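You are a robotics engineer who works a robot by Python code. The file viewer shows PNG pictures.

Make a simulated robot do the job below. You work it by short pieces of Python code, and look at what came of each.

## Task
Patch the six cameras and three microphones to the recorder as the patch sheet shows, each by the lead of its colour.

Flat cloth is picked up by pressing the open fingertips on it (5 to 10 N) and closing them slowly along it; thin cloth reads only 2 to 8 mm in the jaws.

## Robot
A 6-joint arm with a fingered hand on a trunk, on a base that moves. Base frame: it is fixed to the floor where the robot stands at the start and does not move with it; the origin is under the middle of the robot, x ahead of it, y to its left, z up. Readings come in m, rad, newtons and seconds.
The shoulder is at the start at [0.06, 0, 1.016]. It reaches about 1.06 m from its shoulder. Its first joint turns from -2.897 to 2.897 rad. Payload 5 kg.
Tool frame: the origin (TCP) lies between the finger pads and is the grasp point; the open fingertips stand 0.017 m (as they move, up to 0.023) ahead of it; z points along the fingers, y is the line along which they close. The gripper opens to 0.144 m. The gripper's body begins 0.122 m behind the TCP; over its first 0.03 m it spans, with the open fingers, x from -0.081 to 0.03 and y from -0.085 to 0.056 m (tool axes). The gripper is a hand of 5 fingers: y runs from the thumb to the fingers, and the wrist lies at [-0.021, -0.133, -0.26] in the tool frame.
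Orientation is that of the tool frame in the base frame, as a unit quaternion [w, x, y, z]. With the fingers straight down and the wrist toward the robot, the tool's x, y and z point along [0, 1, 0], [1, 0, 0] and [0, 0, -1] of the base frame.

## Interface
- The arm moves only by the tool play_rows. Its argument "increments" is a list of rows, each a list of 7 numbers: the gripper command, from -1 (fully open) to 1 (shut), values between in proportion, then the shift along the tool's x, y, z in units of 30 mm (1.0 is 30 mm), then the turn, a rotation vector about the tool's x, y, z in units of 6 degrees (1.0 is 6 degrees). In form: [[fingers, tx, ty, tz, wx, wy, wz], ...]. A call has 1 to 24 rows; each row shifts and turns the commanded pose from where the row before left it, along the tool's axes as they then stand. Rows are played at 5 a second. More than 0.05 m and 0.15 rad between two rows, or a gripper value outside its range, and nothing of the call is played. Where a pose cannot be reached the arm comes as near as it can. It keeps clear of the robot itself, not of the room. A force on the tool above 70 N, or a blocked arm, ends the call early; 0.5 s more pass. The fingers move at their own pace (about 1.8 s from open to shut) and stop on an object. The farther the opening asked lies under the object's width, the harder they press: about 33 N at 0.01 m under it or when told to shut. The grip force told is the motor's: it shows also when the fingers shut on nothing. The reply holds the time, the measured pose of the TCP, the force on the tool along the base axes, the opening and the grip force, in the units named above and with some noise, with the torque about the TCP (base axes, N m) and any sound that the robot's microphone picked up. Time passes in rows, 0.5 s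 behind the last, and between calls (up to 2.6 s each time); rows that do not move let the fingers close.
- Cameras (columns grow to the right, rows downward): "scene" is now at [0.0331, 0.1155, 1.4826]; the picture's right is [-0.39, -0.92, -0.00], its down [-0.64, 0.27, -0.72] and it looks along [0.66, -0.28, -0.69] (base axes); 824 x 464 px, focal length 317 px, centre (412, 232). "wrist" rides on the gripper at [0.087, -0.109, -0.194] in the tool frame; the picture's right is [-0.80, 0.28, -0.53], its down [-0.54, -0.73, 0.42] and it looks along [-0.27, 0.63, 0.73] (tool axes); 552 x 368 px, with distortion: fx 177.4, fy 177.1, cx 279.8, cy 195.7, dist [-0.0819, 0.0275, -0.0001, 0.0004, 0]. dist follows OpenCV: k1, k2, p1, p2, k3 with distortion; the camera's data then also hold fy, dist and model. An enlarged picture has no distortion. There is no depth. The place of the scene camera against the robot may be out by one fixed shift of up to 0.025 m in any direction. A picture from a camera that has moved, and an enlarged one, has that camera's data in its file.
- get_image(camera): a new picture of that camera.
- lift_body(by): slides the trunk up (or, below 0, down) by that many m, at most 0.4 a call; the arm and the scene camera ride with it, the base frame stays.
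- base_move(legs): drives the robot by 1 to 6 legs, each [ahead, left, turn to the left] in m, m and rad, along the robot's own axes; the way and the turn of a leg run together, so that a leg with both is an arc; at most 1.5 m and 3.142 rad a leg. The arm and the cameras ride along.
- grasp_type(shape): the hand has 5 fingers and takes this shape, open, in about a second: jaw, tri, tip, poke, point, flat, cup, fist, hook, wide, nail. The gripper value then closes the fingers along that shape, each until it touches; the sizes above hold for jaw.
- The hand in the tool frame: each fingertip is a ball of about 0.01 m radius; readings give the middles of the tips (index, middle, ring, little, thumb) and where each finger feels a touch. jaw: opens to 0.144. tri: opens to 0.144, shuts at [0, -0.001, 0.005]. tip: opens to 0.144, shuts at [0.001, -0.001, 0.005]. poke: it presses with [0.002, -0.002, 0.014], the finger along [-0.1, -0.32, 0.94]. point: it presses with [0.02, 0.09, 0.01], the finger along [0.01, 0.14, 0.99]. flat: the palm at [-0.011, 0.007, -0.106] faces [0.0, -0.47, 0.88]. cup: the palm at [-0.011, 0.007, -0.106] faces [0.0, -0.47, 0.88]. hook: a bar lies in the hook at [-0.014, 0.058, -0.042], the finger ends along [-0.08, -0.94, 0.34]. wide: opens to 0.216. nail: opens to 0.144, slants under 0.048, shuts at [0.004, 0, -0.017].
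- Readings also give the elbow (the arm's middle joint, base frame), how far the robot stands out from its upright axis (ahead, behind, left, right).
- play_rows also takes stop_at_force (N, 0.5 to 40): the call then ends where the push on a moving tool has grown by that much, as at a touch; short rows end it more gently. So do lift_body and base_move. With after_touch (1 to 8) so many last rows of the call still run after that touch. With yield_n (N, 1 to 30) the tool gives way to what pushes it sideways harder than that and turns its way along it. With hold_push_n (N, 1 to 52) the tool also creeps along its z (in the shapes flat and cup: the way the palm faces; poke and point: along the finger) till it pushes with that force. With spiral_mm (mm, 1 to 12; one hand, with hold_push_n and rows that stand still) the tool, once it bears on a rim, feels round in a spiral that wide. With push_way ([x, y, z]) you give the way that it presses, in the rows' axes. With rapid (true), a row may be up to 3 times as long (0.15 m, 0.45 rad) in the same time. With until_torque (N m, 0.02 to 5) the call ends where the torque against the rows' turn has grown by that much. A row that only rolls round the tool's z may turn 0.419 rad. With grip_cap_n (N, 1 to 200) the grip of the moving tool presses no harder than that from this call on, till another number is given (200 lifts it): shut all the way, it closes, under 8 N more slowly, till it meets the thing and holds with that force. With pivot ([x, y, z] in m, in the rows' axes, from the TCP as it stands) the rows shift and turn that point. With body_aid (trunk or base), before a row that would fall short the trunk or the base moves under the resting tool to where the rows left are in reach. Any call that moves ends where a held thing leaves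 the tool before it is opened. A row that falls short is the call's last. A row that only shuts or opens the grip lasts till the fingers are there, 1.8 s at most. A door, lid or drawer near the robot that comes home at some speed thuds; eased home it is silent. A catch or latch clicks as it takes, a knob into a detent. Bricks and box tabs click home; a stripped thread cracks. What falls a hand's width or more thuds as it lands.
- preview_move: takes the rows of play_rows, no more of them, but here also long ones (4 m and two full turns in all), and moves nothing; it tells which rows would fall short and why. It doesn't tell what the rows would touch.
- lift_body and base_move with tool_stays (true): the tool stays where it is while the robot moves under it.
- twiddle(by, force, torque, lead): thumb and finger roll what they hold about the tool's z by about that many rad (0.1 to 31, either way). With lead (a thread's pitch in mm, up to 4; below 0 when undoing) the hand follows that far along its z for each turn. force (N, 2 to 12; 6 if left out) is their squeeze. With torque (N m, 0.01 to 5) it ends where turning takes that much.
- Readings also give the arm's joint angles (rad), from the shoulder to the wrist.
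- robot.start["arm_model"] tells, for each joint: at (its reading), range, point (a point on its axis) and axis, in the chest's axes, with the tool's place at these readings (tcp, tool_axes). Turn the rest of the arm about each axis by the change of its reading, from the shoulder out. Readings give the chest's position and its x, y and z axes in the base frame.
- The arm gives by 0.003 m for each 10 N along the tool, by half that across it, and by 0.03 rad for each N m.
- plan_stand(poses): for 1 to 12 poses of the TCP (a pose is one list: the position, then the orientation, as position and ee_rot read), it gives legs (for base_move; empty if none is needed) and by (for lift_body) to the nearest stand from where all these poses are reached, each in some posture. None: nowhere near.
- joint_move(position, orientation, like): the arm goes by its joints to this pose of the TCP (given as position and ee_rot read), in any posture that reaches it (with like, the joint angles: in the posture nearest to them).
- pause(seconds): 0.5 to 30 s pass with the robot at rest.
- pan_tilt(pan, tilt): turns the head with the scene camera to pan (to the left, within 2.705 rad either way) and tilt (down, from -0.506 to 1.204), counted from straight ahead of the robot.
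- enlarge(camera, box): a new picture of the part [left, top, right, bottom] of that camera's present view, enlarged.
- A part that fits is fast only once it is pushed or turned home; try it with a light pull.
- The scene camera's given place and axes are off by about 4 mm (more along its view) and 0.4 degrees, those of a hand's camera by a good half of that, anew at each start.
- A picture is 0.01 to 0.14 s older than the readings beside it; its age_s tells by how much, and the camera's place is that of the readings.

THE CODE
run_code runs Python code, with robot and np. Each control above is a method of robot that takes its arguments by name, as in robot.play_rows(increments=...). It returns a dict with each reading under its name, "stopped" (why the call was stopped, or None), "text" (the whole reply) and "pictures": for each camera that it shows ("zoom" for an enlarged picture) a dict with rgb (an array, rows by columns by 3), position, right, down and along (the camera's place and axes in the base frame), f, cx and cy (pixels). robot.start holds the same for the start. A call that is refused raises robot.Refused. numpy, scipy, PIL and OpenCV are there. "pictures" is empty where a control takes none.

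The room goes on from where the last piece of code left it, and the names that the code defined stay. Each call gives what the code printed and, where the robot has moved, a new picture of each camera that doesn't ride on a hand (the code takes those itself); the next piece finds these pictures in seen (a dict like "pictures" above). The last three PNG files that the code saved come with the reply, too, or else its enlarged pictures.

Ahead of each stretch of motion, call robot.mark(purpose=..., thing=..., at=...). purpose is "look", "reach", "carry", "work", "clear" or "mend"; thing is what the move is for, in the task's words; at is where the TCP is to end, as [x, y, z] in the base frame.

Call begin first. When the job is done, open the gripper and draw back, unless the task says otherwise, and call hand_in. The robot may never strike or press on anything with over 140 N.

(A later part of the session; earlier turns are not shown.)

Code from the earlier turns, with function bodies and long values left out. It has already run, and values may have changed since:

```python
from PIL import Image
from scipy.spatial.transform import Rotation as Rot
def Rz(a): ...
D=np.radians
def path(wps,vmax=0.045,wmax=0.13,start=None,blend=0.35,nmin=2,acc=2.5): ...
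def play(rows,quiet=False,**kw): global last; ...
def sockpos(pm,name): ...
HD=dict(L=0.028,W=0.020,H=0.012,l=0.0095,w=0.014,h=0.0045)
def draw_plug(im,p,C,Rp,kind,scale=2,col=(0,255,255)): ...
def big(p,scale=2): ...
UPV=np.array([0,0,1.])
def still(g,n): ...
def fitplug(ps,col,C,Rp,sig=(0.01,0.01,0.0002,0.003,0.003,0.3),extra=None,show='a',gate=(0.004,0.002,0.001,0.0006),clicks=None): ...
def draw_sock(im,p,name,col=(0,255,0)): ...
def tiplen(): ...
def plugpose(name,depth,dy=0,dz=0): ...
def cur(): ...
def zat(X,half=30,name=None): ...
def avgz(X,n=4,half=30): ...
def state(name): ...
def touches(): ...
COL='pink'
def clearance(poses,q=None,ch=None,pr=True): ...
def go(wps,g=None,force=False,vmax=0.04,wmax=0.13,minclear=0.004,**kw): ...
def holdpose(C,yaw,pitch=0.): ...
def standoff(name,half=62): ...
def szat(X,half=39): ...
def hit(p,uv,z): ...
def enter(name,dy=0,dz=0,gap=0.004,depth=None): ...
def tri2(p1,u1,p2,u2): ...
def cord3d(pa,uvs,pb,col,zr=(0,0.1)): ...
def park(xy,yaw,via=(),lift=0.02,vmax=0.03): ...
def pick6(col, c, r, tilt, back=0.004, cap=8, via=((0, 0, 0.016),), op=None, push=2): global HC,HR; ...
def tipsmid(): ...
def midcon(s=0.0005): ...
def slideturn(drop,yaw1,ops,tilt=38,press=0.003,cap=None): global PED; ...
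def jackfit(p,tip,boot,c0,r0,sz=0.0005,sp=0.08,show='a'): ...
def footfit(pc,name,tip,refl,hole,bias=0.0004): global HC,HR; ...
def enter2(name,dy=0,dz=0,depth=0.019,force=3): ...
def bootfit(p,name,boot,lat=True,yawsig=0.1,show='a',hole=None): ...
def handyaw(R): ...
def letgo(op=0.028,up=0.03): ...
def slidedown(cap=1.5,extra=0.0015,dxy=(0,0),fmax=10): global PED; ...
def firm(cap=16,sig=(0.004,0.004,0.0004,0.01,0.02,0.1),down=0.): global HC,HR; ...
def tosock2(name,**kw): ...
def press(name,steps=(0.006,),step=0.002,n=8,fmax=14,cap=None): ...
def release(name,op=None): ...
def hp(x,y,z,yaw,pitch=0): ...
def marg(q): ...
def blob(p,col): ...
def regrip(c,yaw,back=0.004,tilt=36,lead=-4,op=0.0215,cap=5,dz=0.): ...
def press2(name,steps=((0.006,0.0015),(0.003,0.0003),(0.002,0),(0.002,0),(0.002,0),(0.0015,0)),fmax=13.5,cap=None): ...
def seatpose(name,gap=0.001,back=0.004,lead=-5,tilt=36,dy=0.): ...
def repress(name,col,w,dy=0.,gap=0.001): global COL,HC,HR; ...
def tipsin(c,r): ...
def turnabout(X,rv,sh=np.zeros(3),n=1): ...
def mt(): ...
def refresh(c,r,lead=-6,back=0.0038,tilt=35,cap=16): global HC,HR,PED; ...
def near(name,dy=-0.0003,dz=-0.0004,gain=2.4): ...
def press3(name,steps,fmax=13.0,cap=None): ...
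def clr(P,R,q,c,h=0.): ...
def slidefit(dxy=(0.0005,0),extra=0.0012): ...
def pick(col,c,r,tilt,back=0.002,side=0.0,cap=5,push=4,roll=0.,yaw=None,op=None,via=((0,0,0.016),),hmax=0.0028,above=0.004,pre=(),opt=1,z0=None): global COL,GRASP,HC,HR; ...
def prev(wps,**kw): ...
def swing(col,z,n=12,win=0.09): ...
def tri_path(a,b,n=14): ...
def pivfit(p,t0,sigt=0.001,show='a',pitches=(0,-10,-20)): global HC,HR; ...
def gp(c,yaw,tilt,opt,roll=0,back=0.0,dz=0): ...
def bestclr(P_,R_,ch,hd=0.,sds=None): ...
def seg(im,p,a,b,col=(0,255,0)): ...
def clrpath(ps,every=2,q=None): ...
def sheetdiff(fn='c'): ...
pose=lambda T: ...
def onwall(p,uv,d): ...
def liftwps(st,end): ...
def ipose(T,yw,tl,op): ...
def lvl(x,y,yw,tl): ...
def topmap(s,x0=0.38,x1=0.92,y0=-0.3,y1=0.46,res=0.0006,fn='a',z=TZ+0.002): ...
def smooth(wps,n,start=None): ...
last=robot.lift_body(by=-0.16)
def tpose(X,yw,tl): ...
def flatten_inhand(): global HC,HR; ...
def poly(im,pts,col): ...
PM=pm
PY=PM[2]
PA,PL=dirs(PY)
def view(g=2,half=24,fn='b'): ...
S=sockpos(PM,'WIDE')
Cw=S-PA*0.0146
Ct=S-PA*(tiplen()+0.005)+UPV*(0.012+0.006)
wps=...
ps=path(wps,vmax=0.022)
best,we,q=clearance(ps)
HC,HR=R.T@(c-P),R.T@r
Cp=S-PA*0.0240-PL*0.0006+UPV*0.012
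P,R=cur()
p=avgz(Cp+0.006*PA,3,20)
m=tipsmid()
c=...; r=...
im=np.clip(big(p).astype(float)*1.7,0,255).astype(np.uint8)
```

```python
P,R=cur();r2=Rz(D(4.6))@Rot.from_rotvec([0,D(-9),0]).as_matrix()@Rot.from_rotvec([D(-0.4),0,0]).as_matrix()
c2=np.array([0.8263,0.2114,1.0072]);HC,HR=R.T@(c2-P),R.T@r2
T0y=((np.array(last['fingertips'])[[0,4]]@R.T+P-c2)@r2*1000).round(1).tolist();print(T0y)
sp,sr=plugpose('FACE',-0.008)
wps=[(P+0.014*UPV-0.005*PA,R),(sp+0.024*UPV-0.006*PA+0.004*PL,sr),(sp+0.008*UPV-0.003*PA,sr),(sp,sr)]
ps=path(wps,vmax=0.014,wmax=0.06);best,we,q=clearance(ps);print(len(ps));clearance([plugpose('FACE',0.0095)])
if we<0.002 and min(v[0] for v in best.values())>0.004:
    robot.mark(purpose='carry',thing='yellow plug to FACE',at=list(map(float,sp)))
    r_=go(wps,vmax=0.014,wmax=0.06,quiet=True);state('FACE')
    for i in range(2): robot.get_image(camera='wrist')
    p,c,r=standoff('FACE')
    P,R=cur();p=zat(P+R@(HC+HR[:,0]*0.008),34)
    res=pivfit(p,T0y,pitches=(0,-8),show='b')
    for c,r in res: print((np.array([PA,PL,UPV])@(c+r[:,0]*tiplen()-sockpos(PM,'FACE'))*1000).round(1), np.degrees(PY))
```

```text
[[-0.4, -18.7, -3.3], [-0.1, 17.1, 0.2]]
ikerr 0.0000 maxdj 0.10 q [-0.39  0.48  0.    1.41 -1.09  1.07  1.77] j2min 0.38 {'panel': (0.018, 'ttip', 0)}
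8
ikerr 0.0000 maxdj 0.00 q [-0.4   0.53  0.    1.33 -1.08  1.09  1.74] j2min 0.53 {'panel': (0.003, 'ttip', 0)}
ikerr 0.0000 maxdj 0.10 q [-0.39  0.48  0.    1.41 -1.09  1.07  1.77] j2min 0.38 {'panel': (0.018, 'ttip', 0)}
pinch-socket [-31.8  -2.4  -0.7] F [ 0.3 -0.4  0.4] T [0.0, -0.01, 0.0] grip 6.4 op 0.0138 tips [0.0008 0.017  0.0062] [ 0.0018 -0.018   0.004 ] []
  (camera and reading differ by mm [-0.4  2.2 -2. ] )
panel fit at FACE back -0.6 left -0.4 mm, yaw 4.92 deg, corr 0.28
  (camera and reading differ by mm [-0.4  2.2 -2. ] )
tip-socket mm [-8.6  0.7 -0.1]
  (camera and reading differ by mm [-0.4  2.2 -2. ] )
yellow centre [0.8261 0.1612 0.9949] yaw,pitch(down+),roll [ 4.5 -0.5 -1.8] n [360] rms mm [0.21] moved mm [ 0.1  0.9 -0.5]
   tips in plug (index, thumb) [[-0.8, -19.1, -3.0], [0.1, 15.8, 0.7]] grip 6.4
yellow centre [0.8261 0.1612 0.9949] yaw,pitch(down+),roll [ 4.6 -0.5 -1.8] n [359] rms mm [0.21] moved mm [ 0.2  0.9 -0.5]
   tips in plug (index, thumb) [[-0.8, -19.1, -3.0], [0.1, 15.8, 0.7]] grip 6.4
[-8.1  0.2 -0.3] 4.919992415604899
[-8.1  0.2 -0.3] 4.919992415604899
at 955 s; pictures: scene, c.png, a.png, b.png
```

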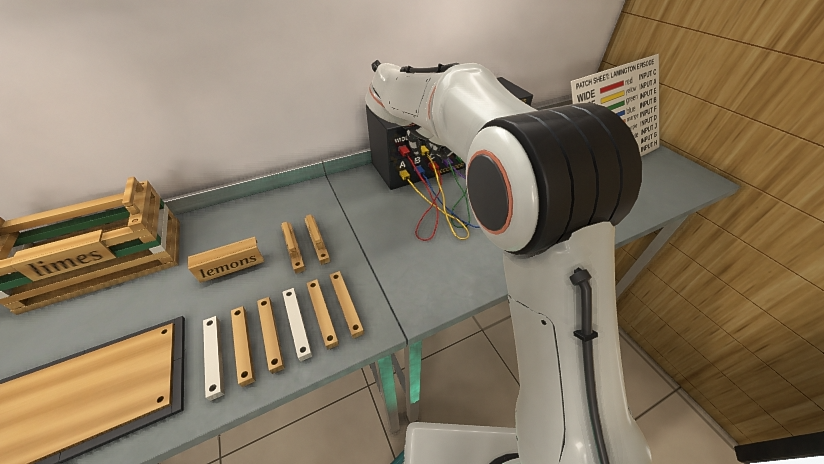

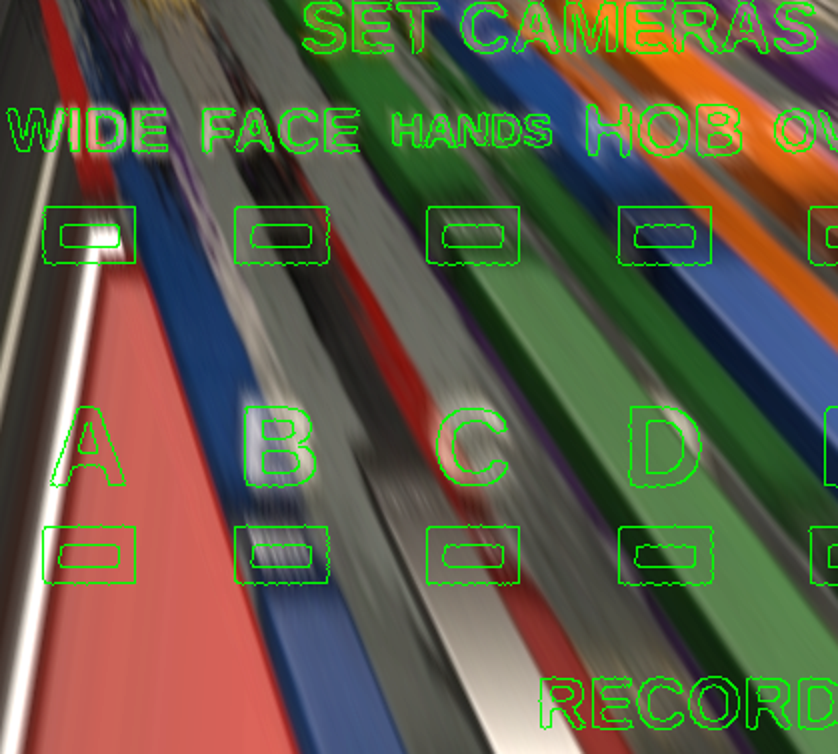

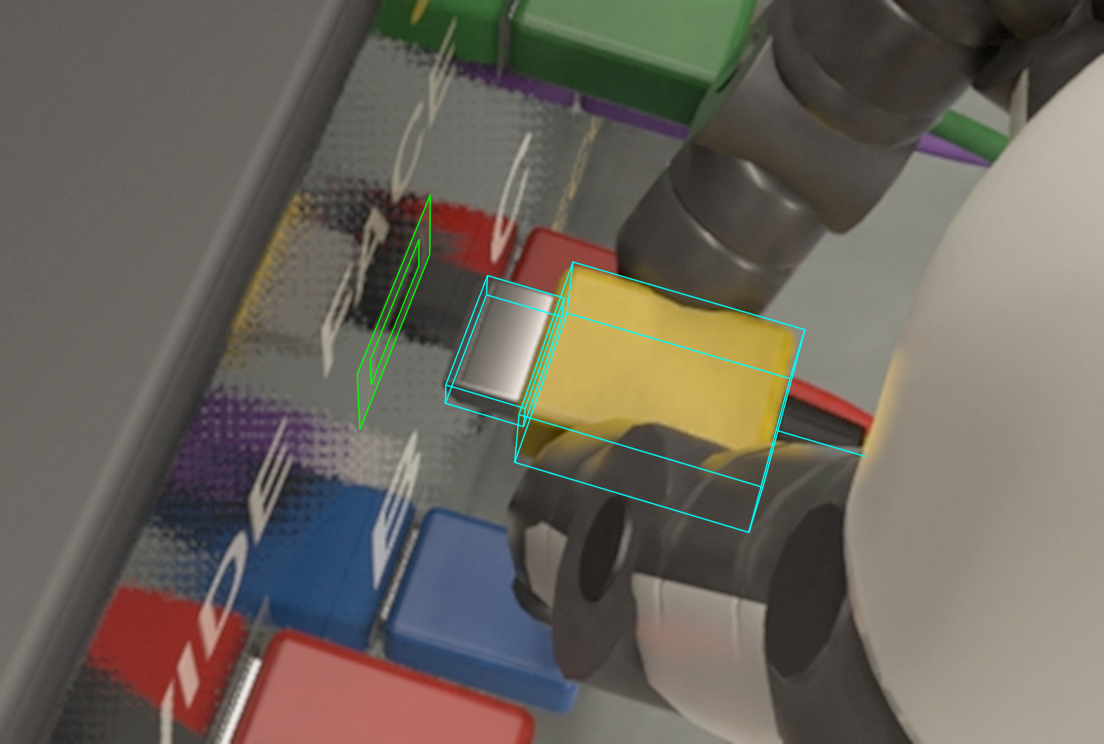

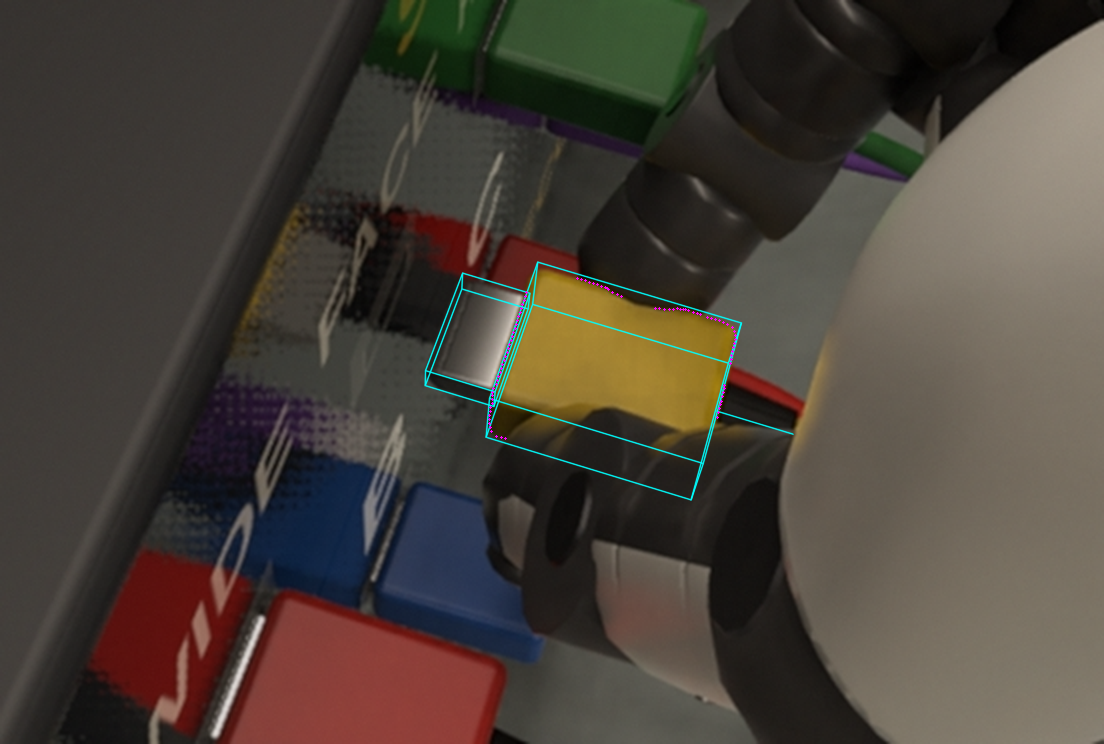

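```python
robot.mark(purpose='work',thing='yellow plug into FACE',at=list(map(float,plugpose('FACE',0.009)[0])))
r_=enter('FACE',0.0,0.0003,gap=0.0082)
p=view()
```

```text
True [ 0.9 -1.2  0.2]
pinch-socket [-21.9  -2.7  -1.4] F [ 0.3 -0.8  0.8] T [0.02, -0.04, -0.05] grip 9.3 op 0.0138 tips [0.0011 0.0146 0.0047] [ 0.0015 -0.0158  0.0031] []
at 958 s; pictures: scene, b.png
```

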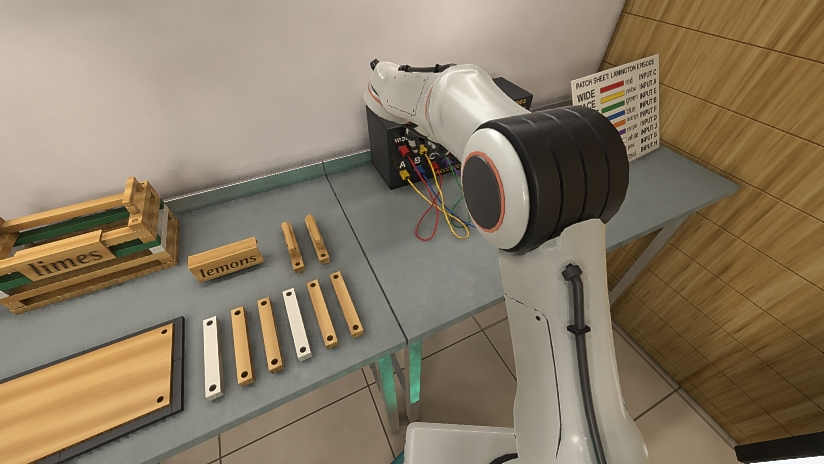

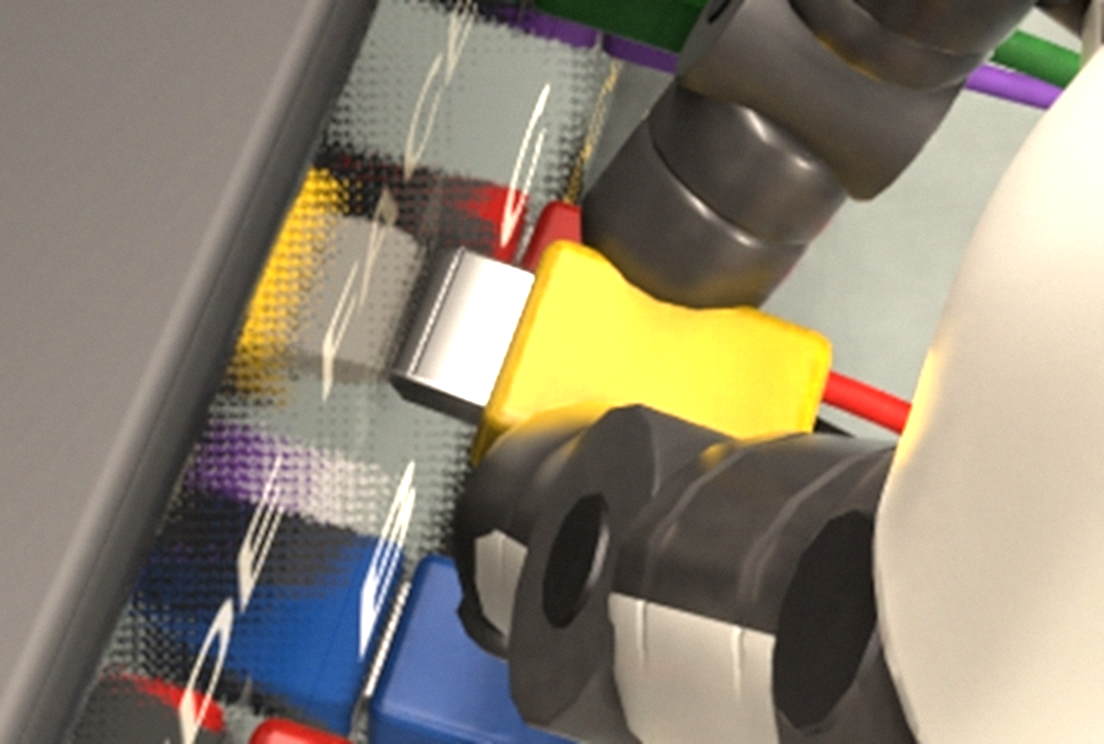

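```python
touches();print(last['text'])
for i in range(2): robot.get_image(camera='wrist')
P,R=cur();p=avgz(P+R@(HC+HR[:,0]*0.006),3,20);m=tipsmid()
for pt in (0,-15,-30):
    c,r=fitplug(p,COL,m+0.001*PA,Rz(PY)@Rot.from_rotvec([0,D(pt),0]).as_matrix(),sig=(0.004,0.003,0.003,0.2,0.4,0.1),extra=midcon(0.001),gate=(0.003,0.0015,0.0007),show='b' if pt==-15 else None);tipsin(c,r)
    print((np.array([PA,PL,UPV])@(c+r[:,0]*tiplen()-sockpos(PM,'FACE'))*1000).round(1))
im=np.clip(big(p).astype(float)*1.6,0,255).astype(np.uint8);draw_sock(im,p,'FACE');Image.fromarray(im).save('a.png')
s=szat(sockpos(PM,'FACE')-0.02*PA,14);Image.fromarray(np.clip(big(s,1.5).astype(float)*1.5,0,255).astype(np.uint8)).save('c.png')
```

```text
tips [[0.8351, 0.1442, 0.9938], [0.8332, 0.1745, 0.9956]] touch [(0, [0.8347, 0.1487, 0.994]), (4, [0.8336, 0.169, 0.9943])]
t: 956.1
position: [0.832, 0.1577, 0.9981]
ee_rot: [-0.009, 0.972, 0.024, 0.234]
ft_force: [0.4, -0.8, 0.8]
ft_torque: [0.02, -0.04, -0.05]
opening: 0.0138
finger_force: 9.3
shape: tip
fingertips: [[0.0011, 0.0146, 0.0047], [-0.0119, -0.0034, -0.0827], [-0.0354, -0.0054, -0.0921], [-0.052, -0.0079, -0.0998], [0.0015, -0.0158, 0.0031]]
touch: [[0.001, 0.0101, 0.0045], -, -, -, [0.001, -0.0102, 0.0043]]
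joint angles: [-0.398, 0.51, 0.0, 1.367, -1.087, 1.084, 1.756]
elbow: [0.2835, 0.2891, 1.3068]
joints allow a turn about the tool's z of: [0.873, -1.047]
trunk travel left (down, up): [-0.427, 0.163]
robot x, y, heading: [0.0197, 0.3208, -0.415]
stands out: [0.831, 0.319, 0.319, 0.319]
chest position: [0.0242, 0.3211, 1.0178]
chest axes: [[0.9136, -0.4066, -0.0014], [0.4066, 0.9136, -0.001], [0.0017, 0.0004, 1.0]]
head pan, tilt: [0.051, 0.799]
stopped in row 5: the force on the tool changed by as much as was asked; the commanded pose now lies on the row's line, as far along as the tool got
yellow centre [0.833  0.1605 0.9912] yaw,pitch(down+),roll [ 6.3 -9.2 -3.3] n [381] rms mm [0.06] moved mm [-2.   1.2 -3.5]
   tips in plug (index, thumb) [[0.7, -16.5, 1.6], [2.4, 13.7, 4.9]] grip 9.3
[-1.5 -0.4 -0.6]
yellow centre [0.8328 0.1596 0.9916] yaw,pitch(down+),roll [ 21.2 -34.8 -28.8] n [385] rms mm [0.09] moved mm [-3.1  0.4 -2.4]
   tips in plug (index, thumb) [[-1.5, -15.2, -4.0], [7.0, 12.0, 6.6]] grip 9.3
[-6.3  3.4  9. ]
yellow centre [0.8328 0.1593 0.991 ] yaw,pitch(down+),roll [ 20.3 -34.1 -27.5] n [385] rms mm [0.1] moved mm [-3.9  0.  -2.1]
   tips in plug (index, thumb) [[-1.0, -15.2, -3.3], [7.3, 12.2, 7.2]] grip 9.3
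[-6.   2.8  8.1]
at 961 s; pictures: b.png, a.png, c.png
```

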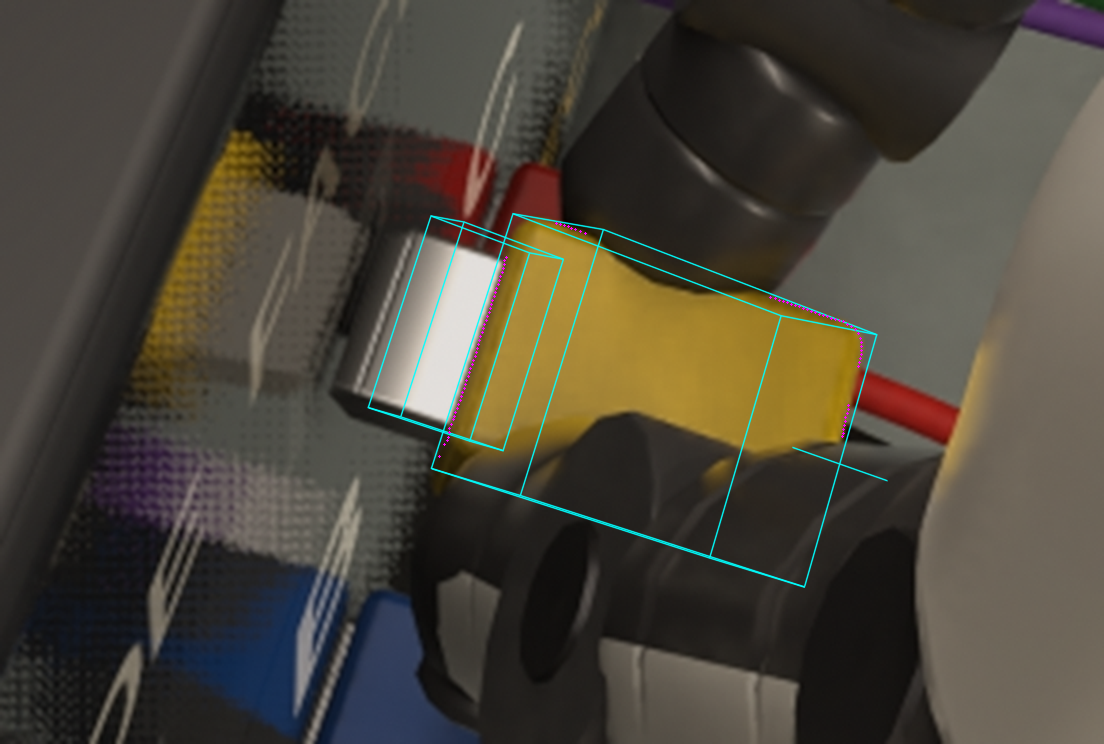

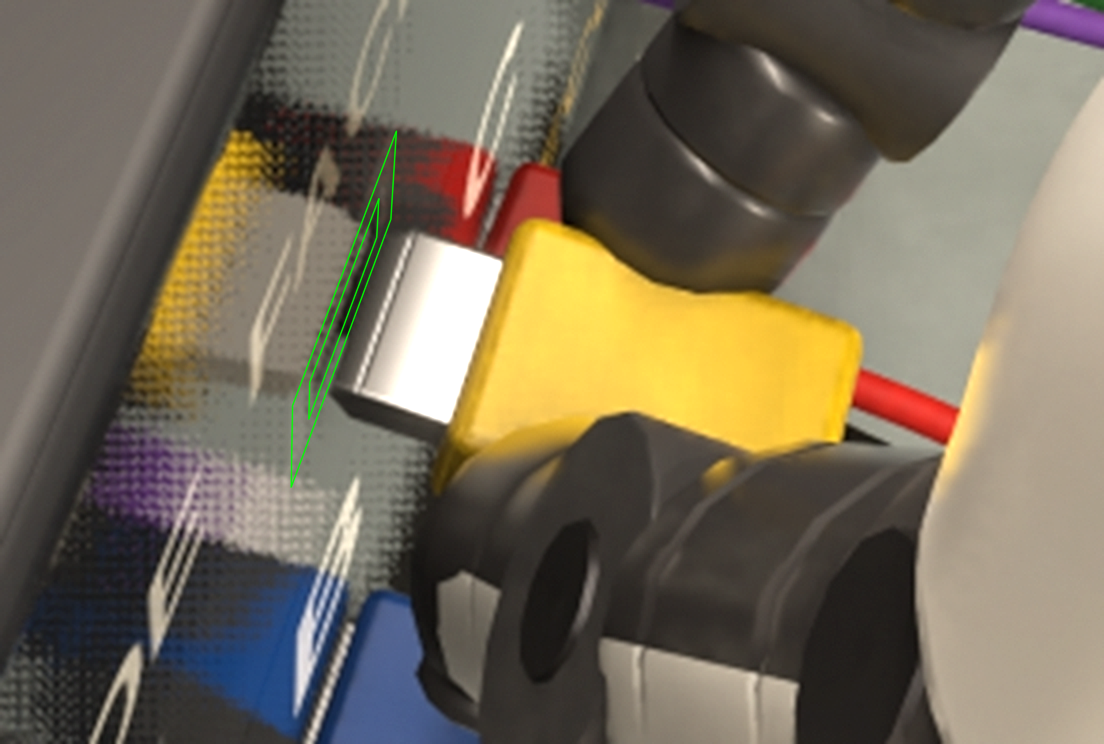

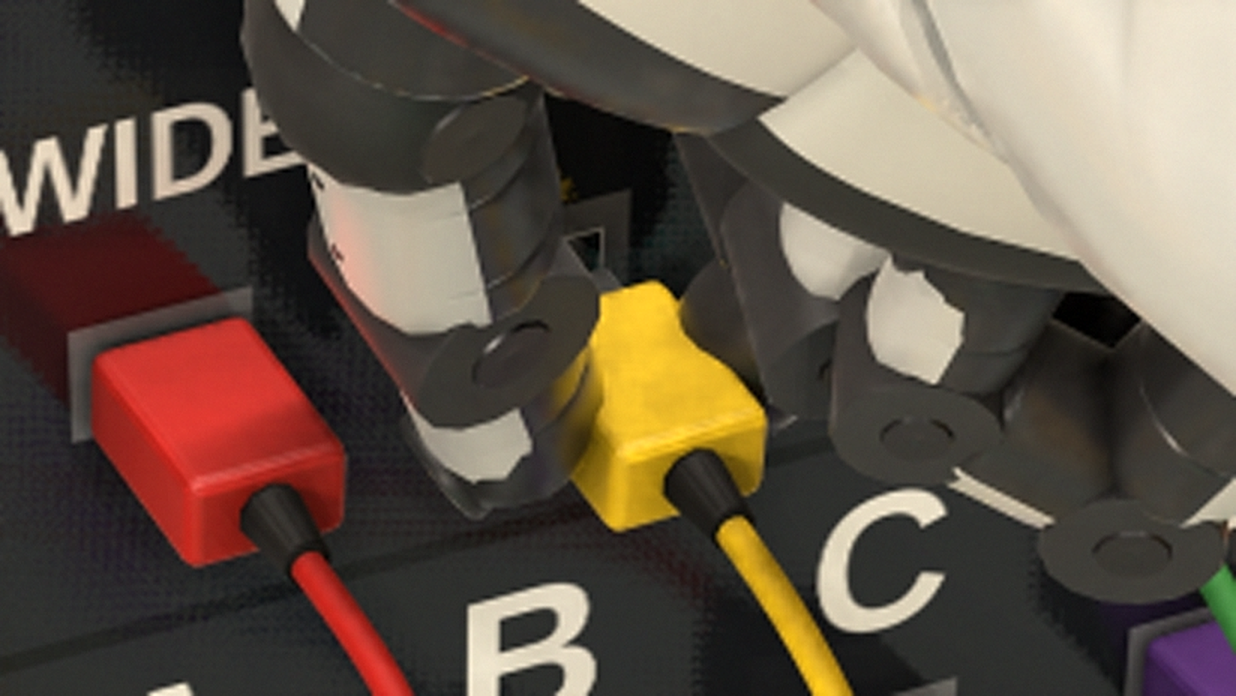

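```python
print(HD)
s=szat(sockpos(PM,'FACE')-0.02*PA+0.015*PL,14)
im=np.clip(big(s).astype(float)*1.5,0,255).astype(np.uint8)
draw_plug(im,s,sockpos(PM,'WIDE')-PA*0.0143,Rz(PY),'h');draw_sock(im,s,'WIDE');draw_sock(im,s,'FACE')
c1,r1=fitplug(p,COL,m+0.001*PA,Rz(PY),sig=(0.004,0.003,0.003,0.2,0.4,0.1),extra=midcon(0.001),gate=(0.003,0.0015,0.0007),show='b')
draw_plug(im,s,c1,r1,'h',col=(255,0,255))
Image.fromarray(im).save('a.png');print(im.shape)
```

```text
{'L': 0.0268, 'W': 0.0192, 'H': 0.012, 'l': 0.009, 'w': 0.014, 'h': 0.0045}
yellow centre [0.833  0.1605 0.9912] yaw,pitch(down+),roll [ 6.3 -9.2 -3.3] n [381] rms mm [0.06] moved mm [-2.   1.2 -3.5]
(928, 1648, 3)
at 961 s; pictures: b.png, a.png
```

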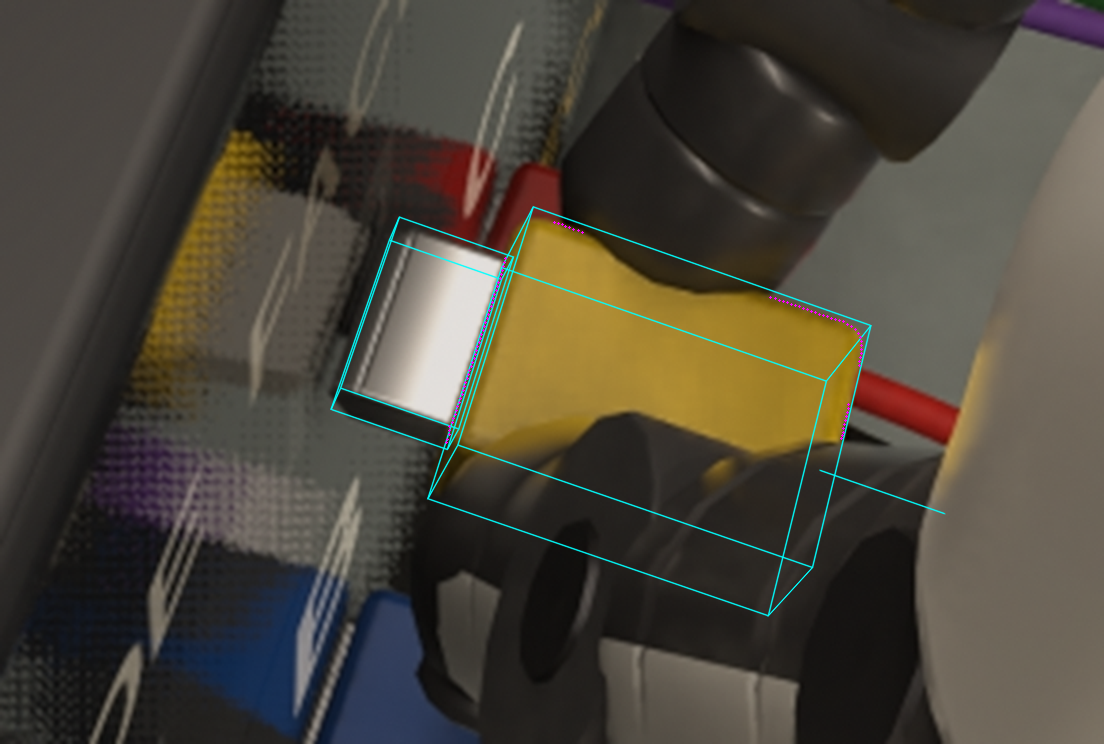

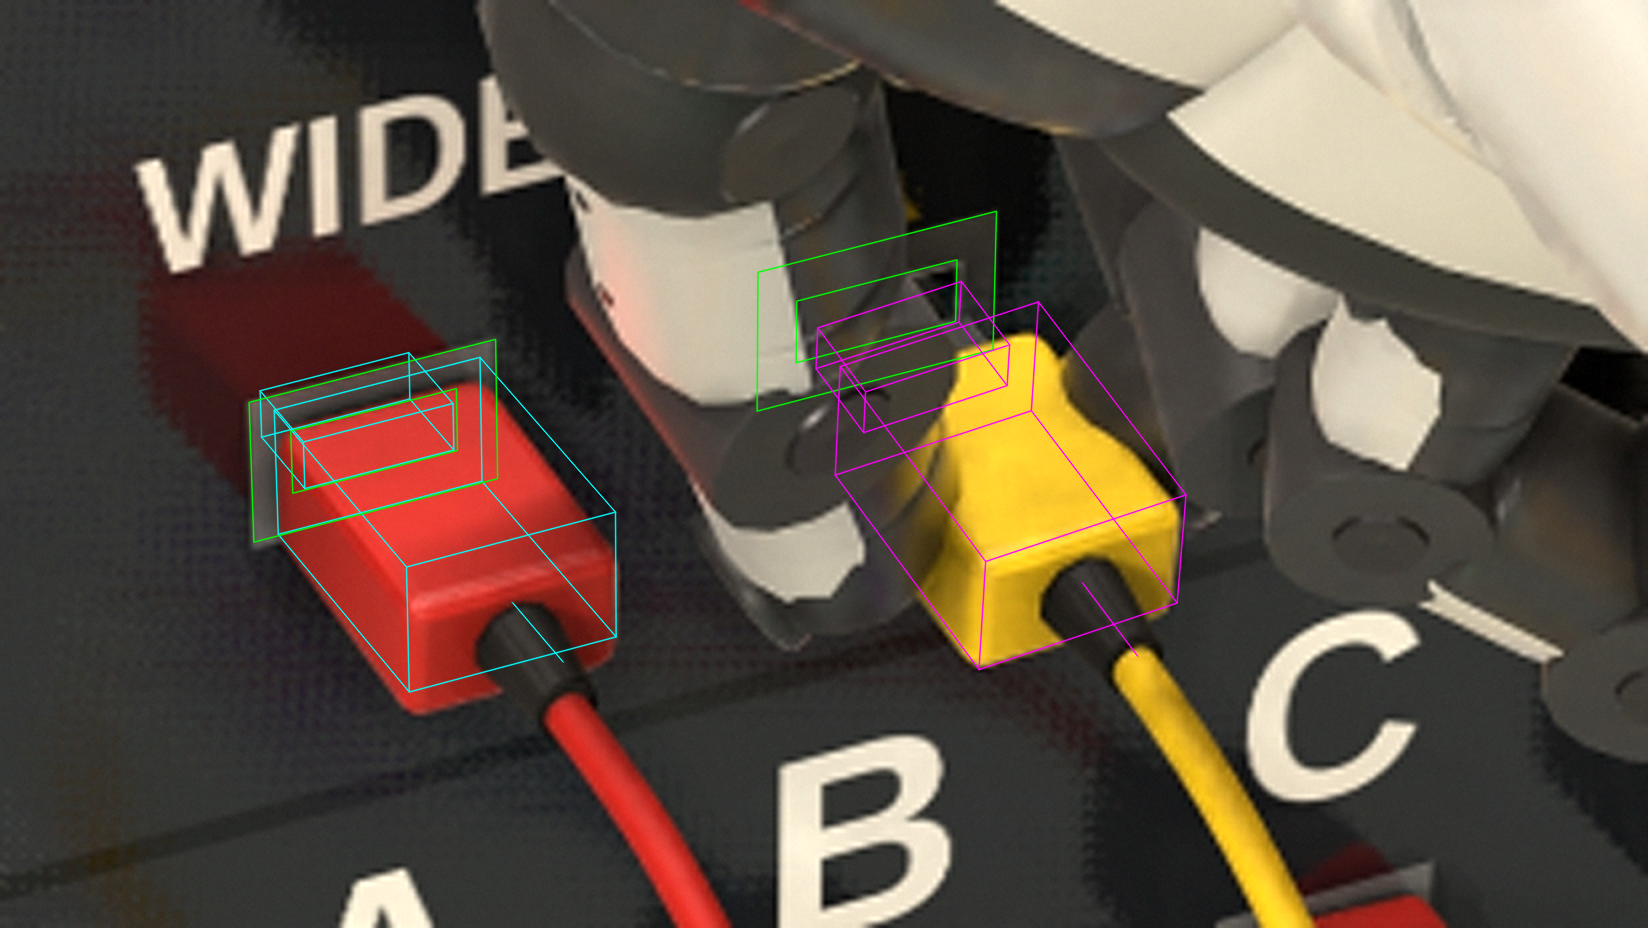

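```python
c,r=fitplug([p,s],COL,c1,r1,sig=(0.004,0.003,0.003,0.2,0.4,0.1),gate=(0.002,0.001,0.0006),show='ba');tipsin(c,r)
print((np.array([PA,PL,UPV])@(c+r[:,0]*tiplen()-sockpos(PM,'FACE'))*1000).round(1))
cr,rr=fitplug([s],'red',sockpos(PM,'WIDE')-PA*0.0145-0.001*UPV,Rz(PY),sig=(0.0005,0.003,0.003,0.1,0.2,0.1),gate=(0.003,0.002,0.001,0.0006),show='c')
print((np.array([PA,PL,UPV])@(cr-sockpos(PM,'WIDE'))*1000).round(1))
```

```text
yellow centre [0.8333 0.1605 0.9897] yaw,pitch(down+),roll [ 5.5 -7.7  0.5] n [319, 475] rms mm [0.34 0.14] moved mm [ 0.   0.1 -1.5]
   tips in plug (index, thumb) [[0.8, -16.4, 4.2], [2.1, 14.0, 5.6]] grip 9.3
[-1.2 -0.7 -2.7]
red centre [0.8377 0.21   0.9934] yaw,pitch(down+),roll [ 6.2 -5.6  0.8] n [875] rms mm [0.12] moved mm [-0.2  0.1 -1. ]
[-14.7   0.1  -2. ]
at 961 s; pictures: b.png, a.png, c.png
```

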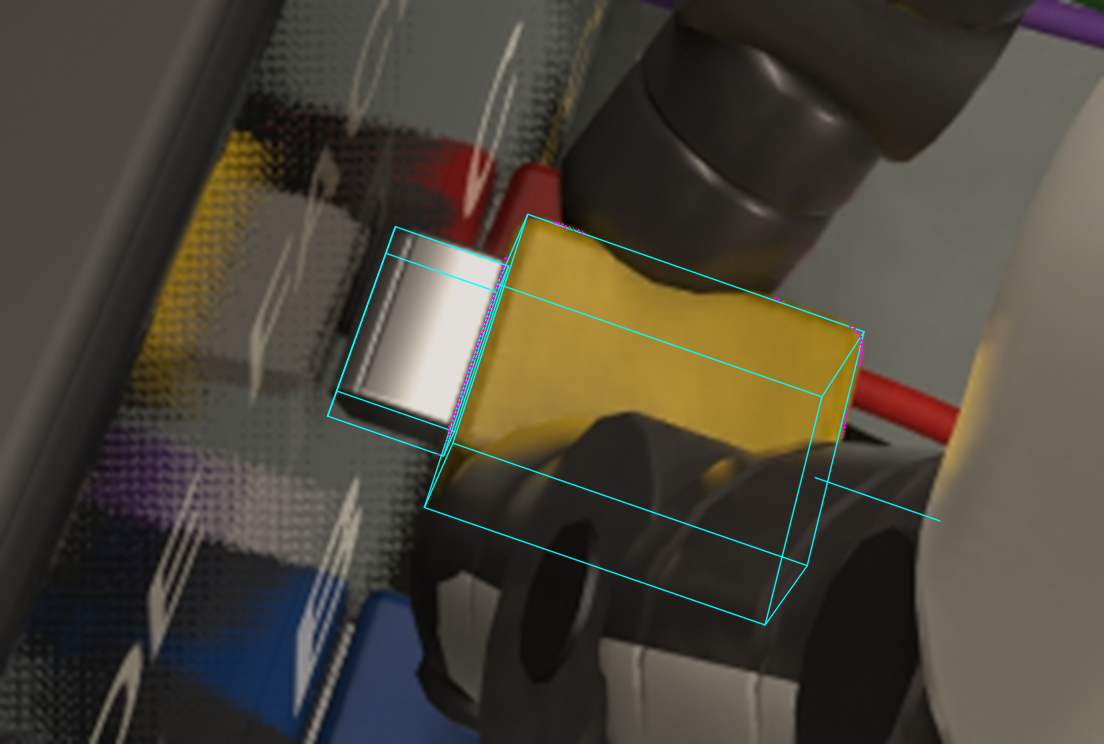

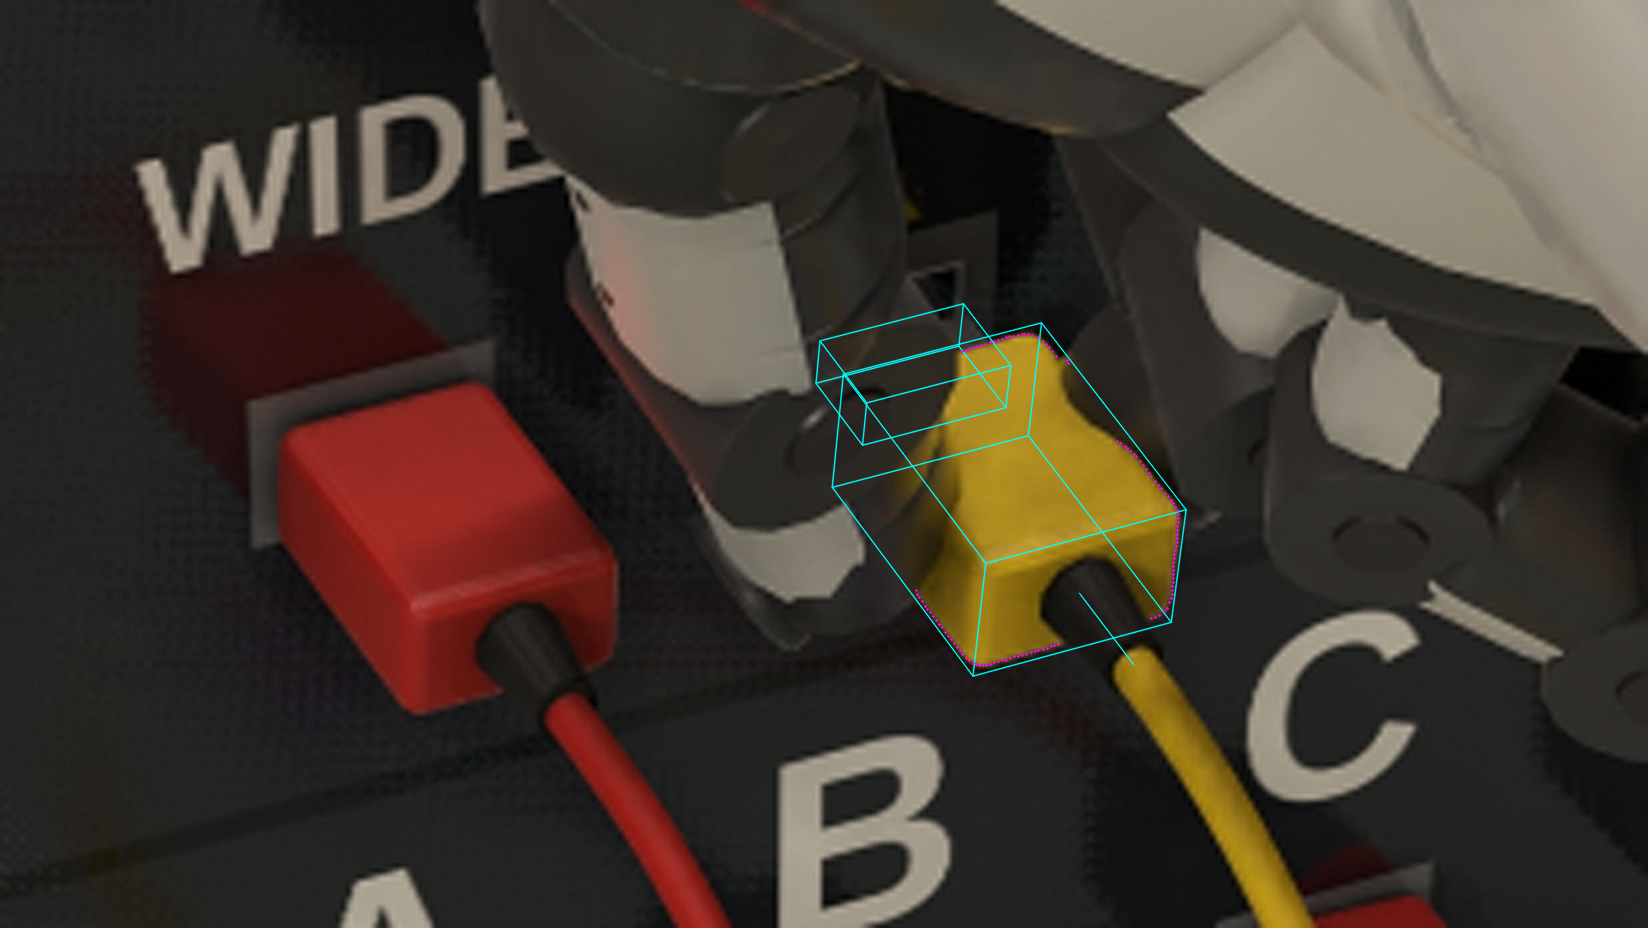

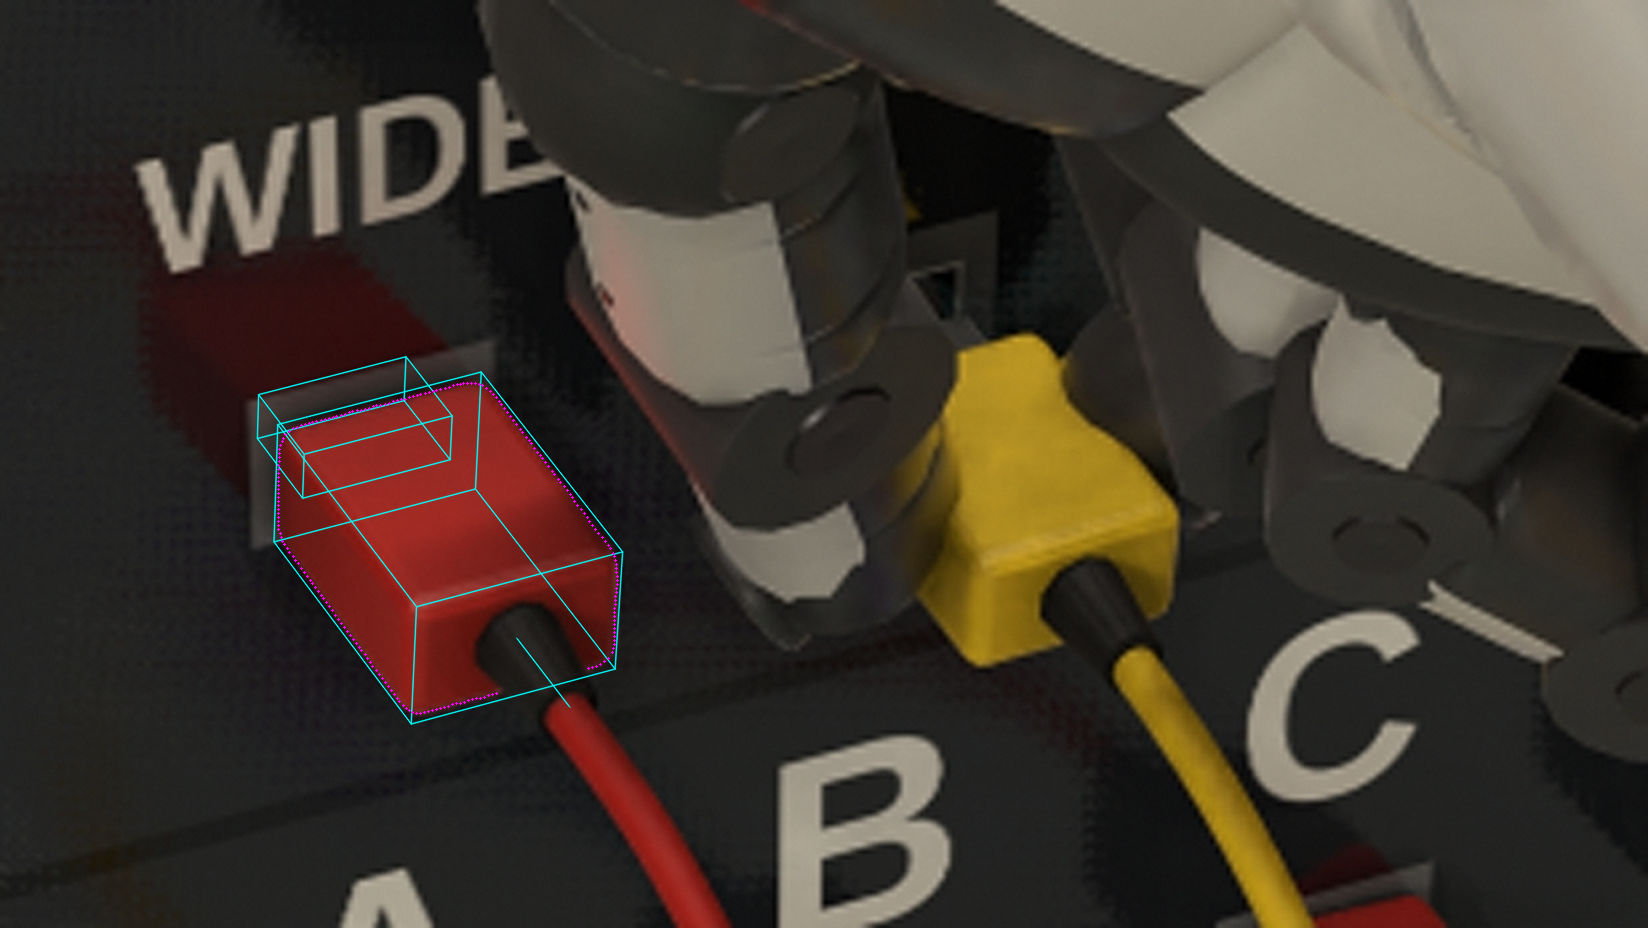

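```python
ss=[szat(sockpos(PM,'FACE')-0.005*PA-0.004*PL,7) for i in range(4)]
s2=dict(ss[0]);s2['rgb']=np.mean([x['rgb'].astype(float) for x in ss],0).astype(np.uint8)
im=np.clip(big(s2).astype(float)*2.6,0,255).astype(np.uint8);Image.fromarray(im).save('a.png')
draw_plug(im,s2,c,r,'h');draw_sock(im,s2,'FACE');Image.fromarray(im).save('b.png')
```

```text
at 961 s; pictures: a.png, b.png
```

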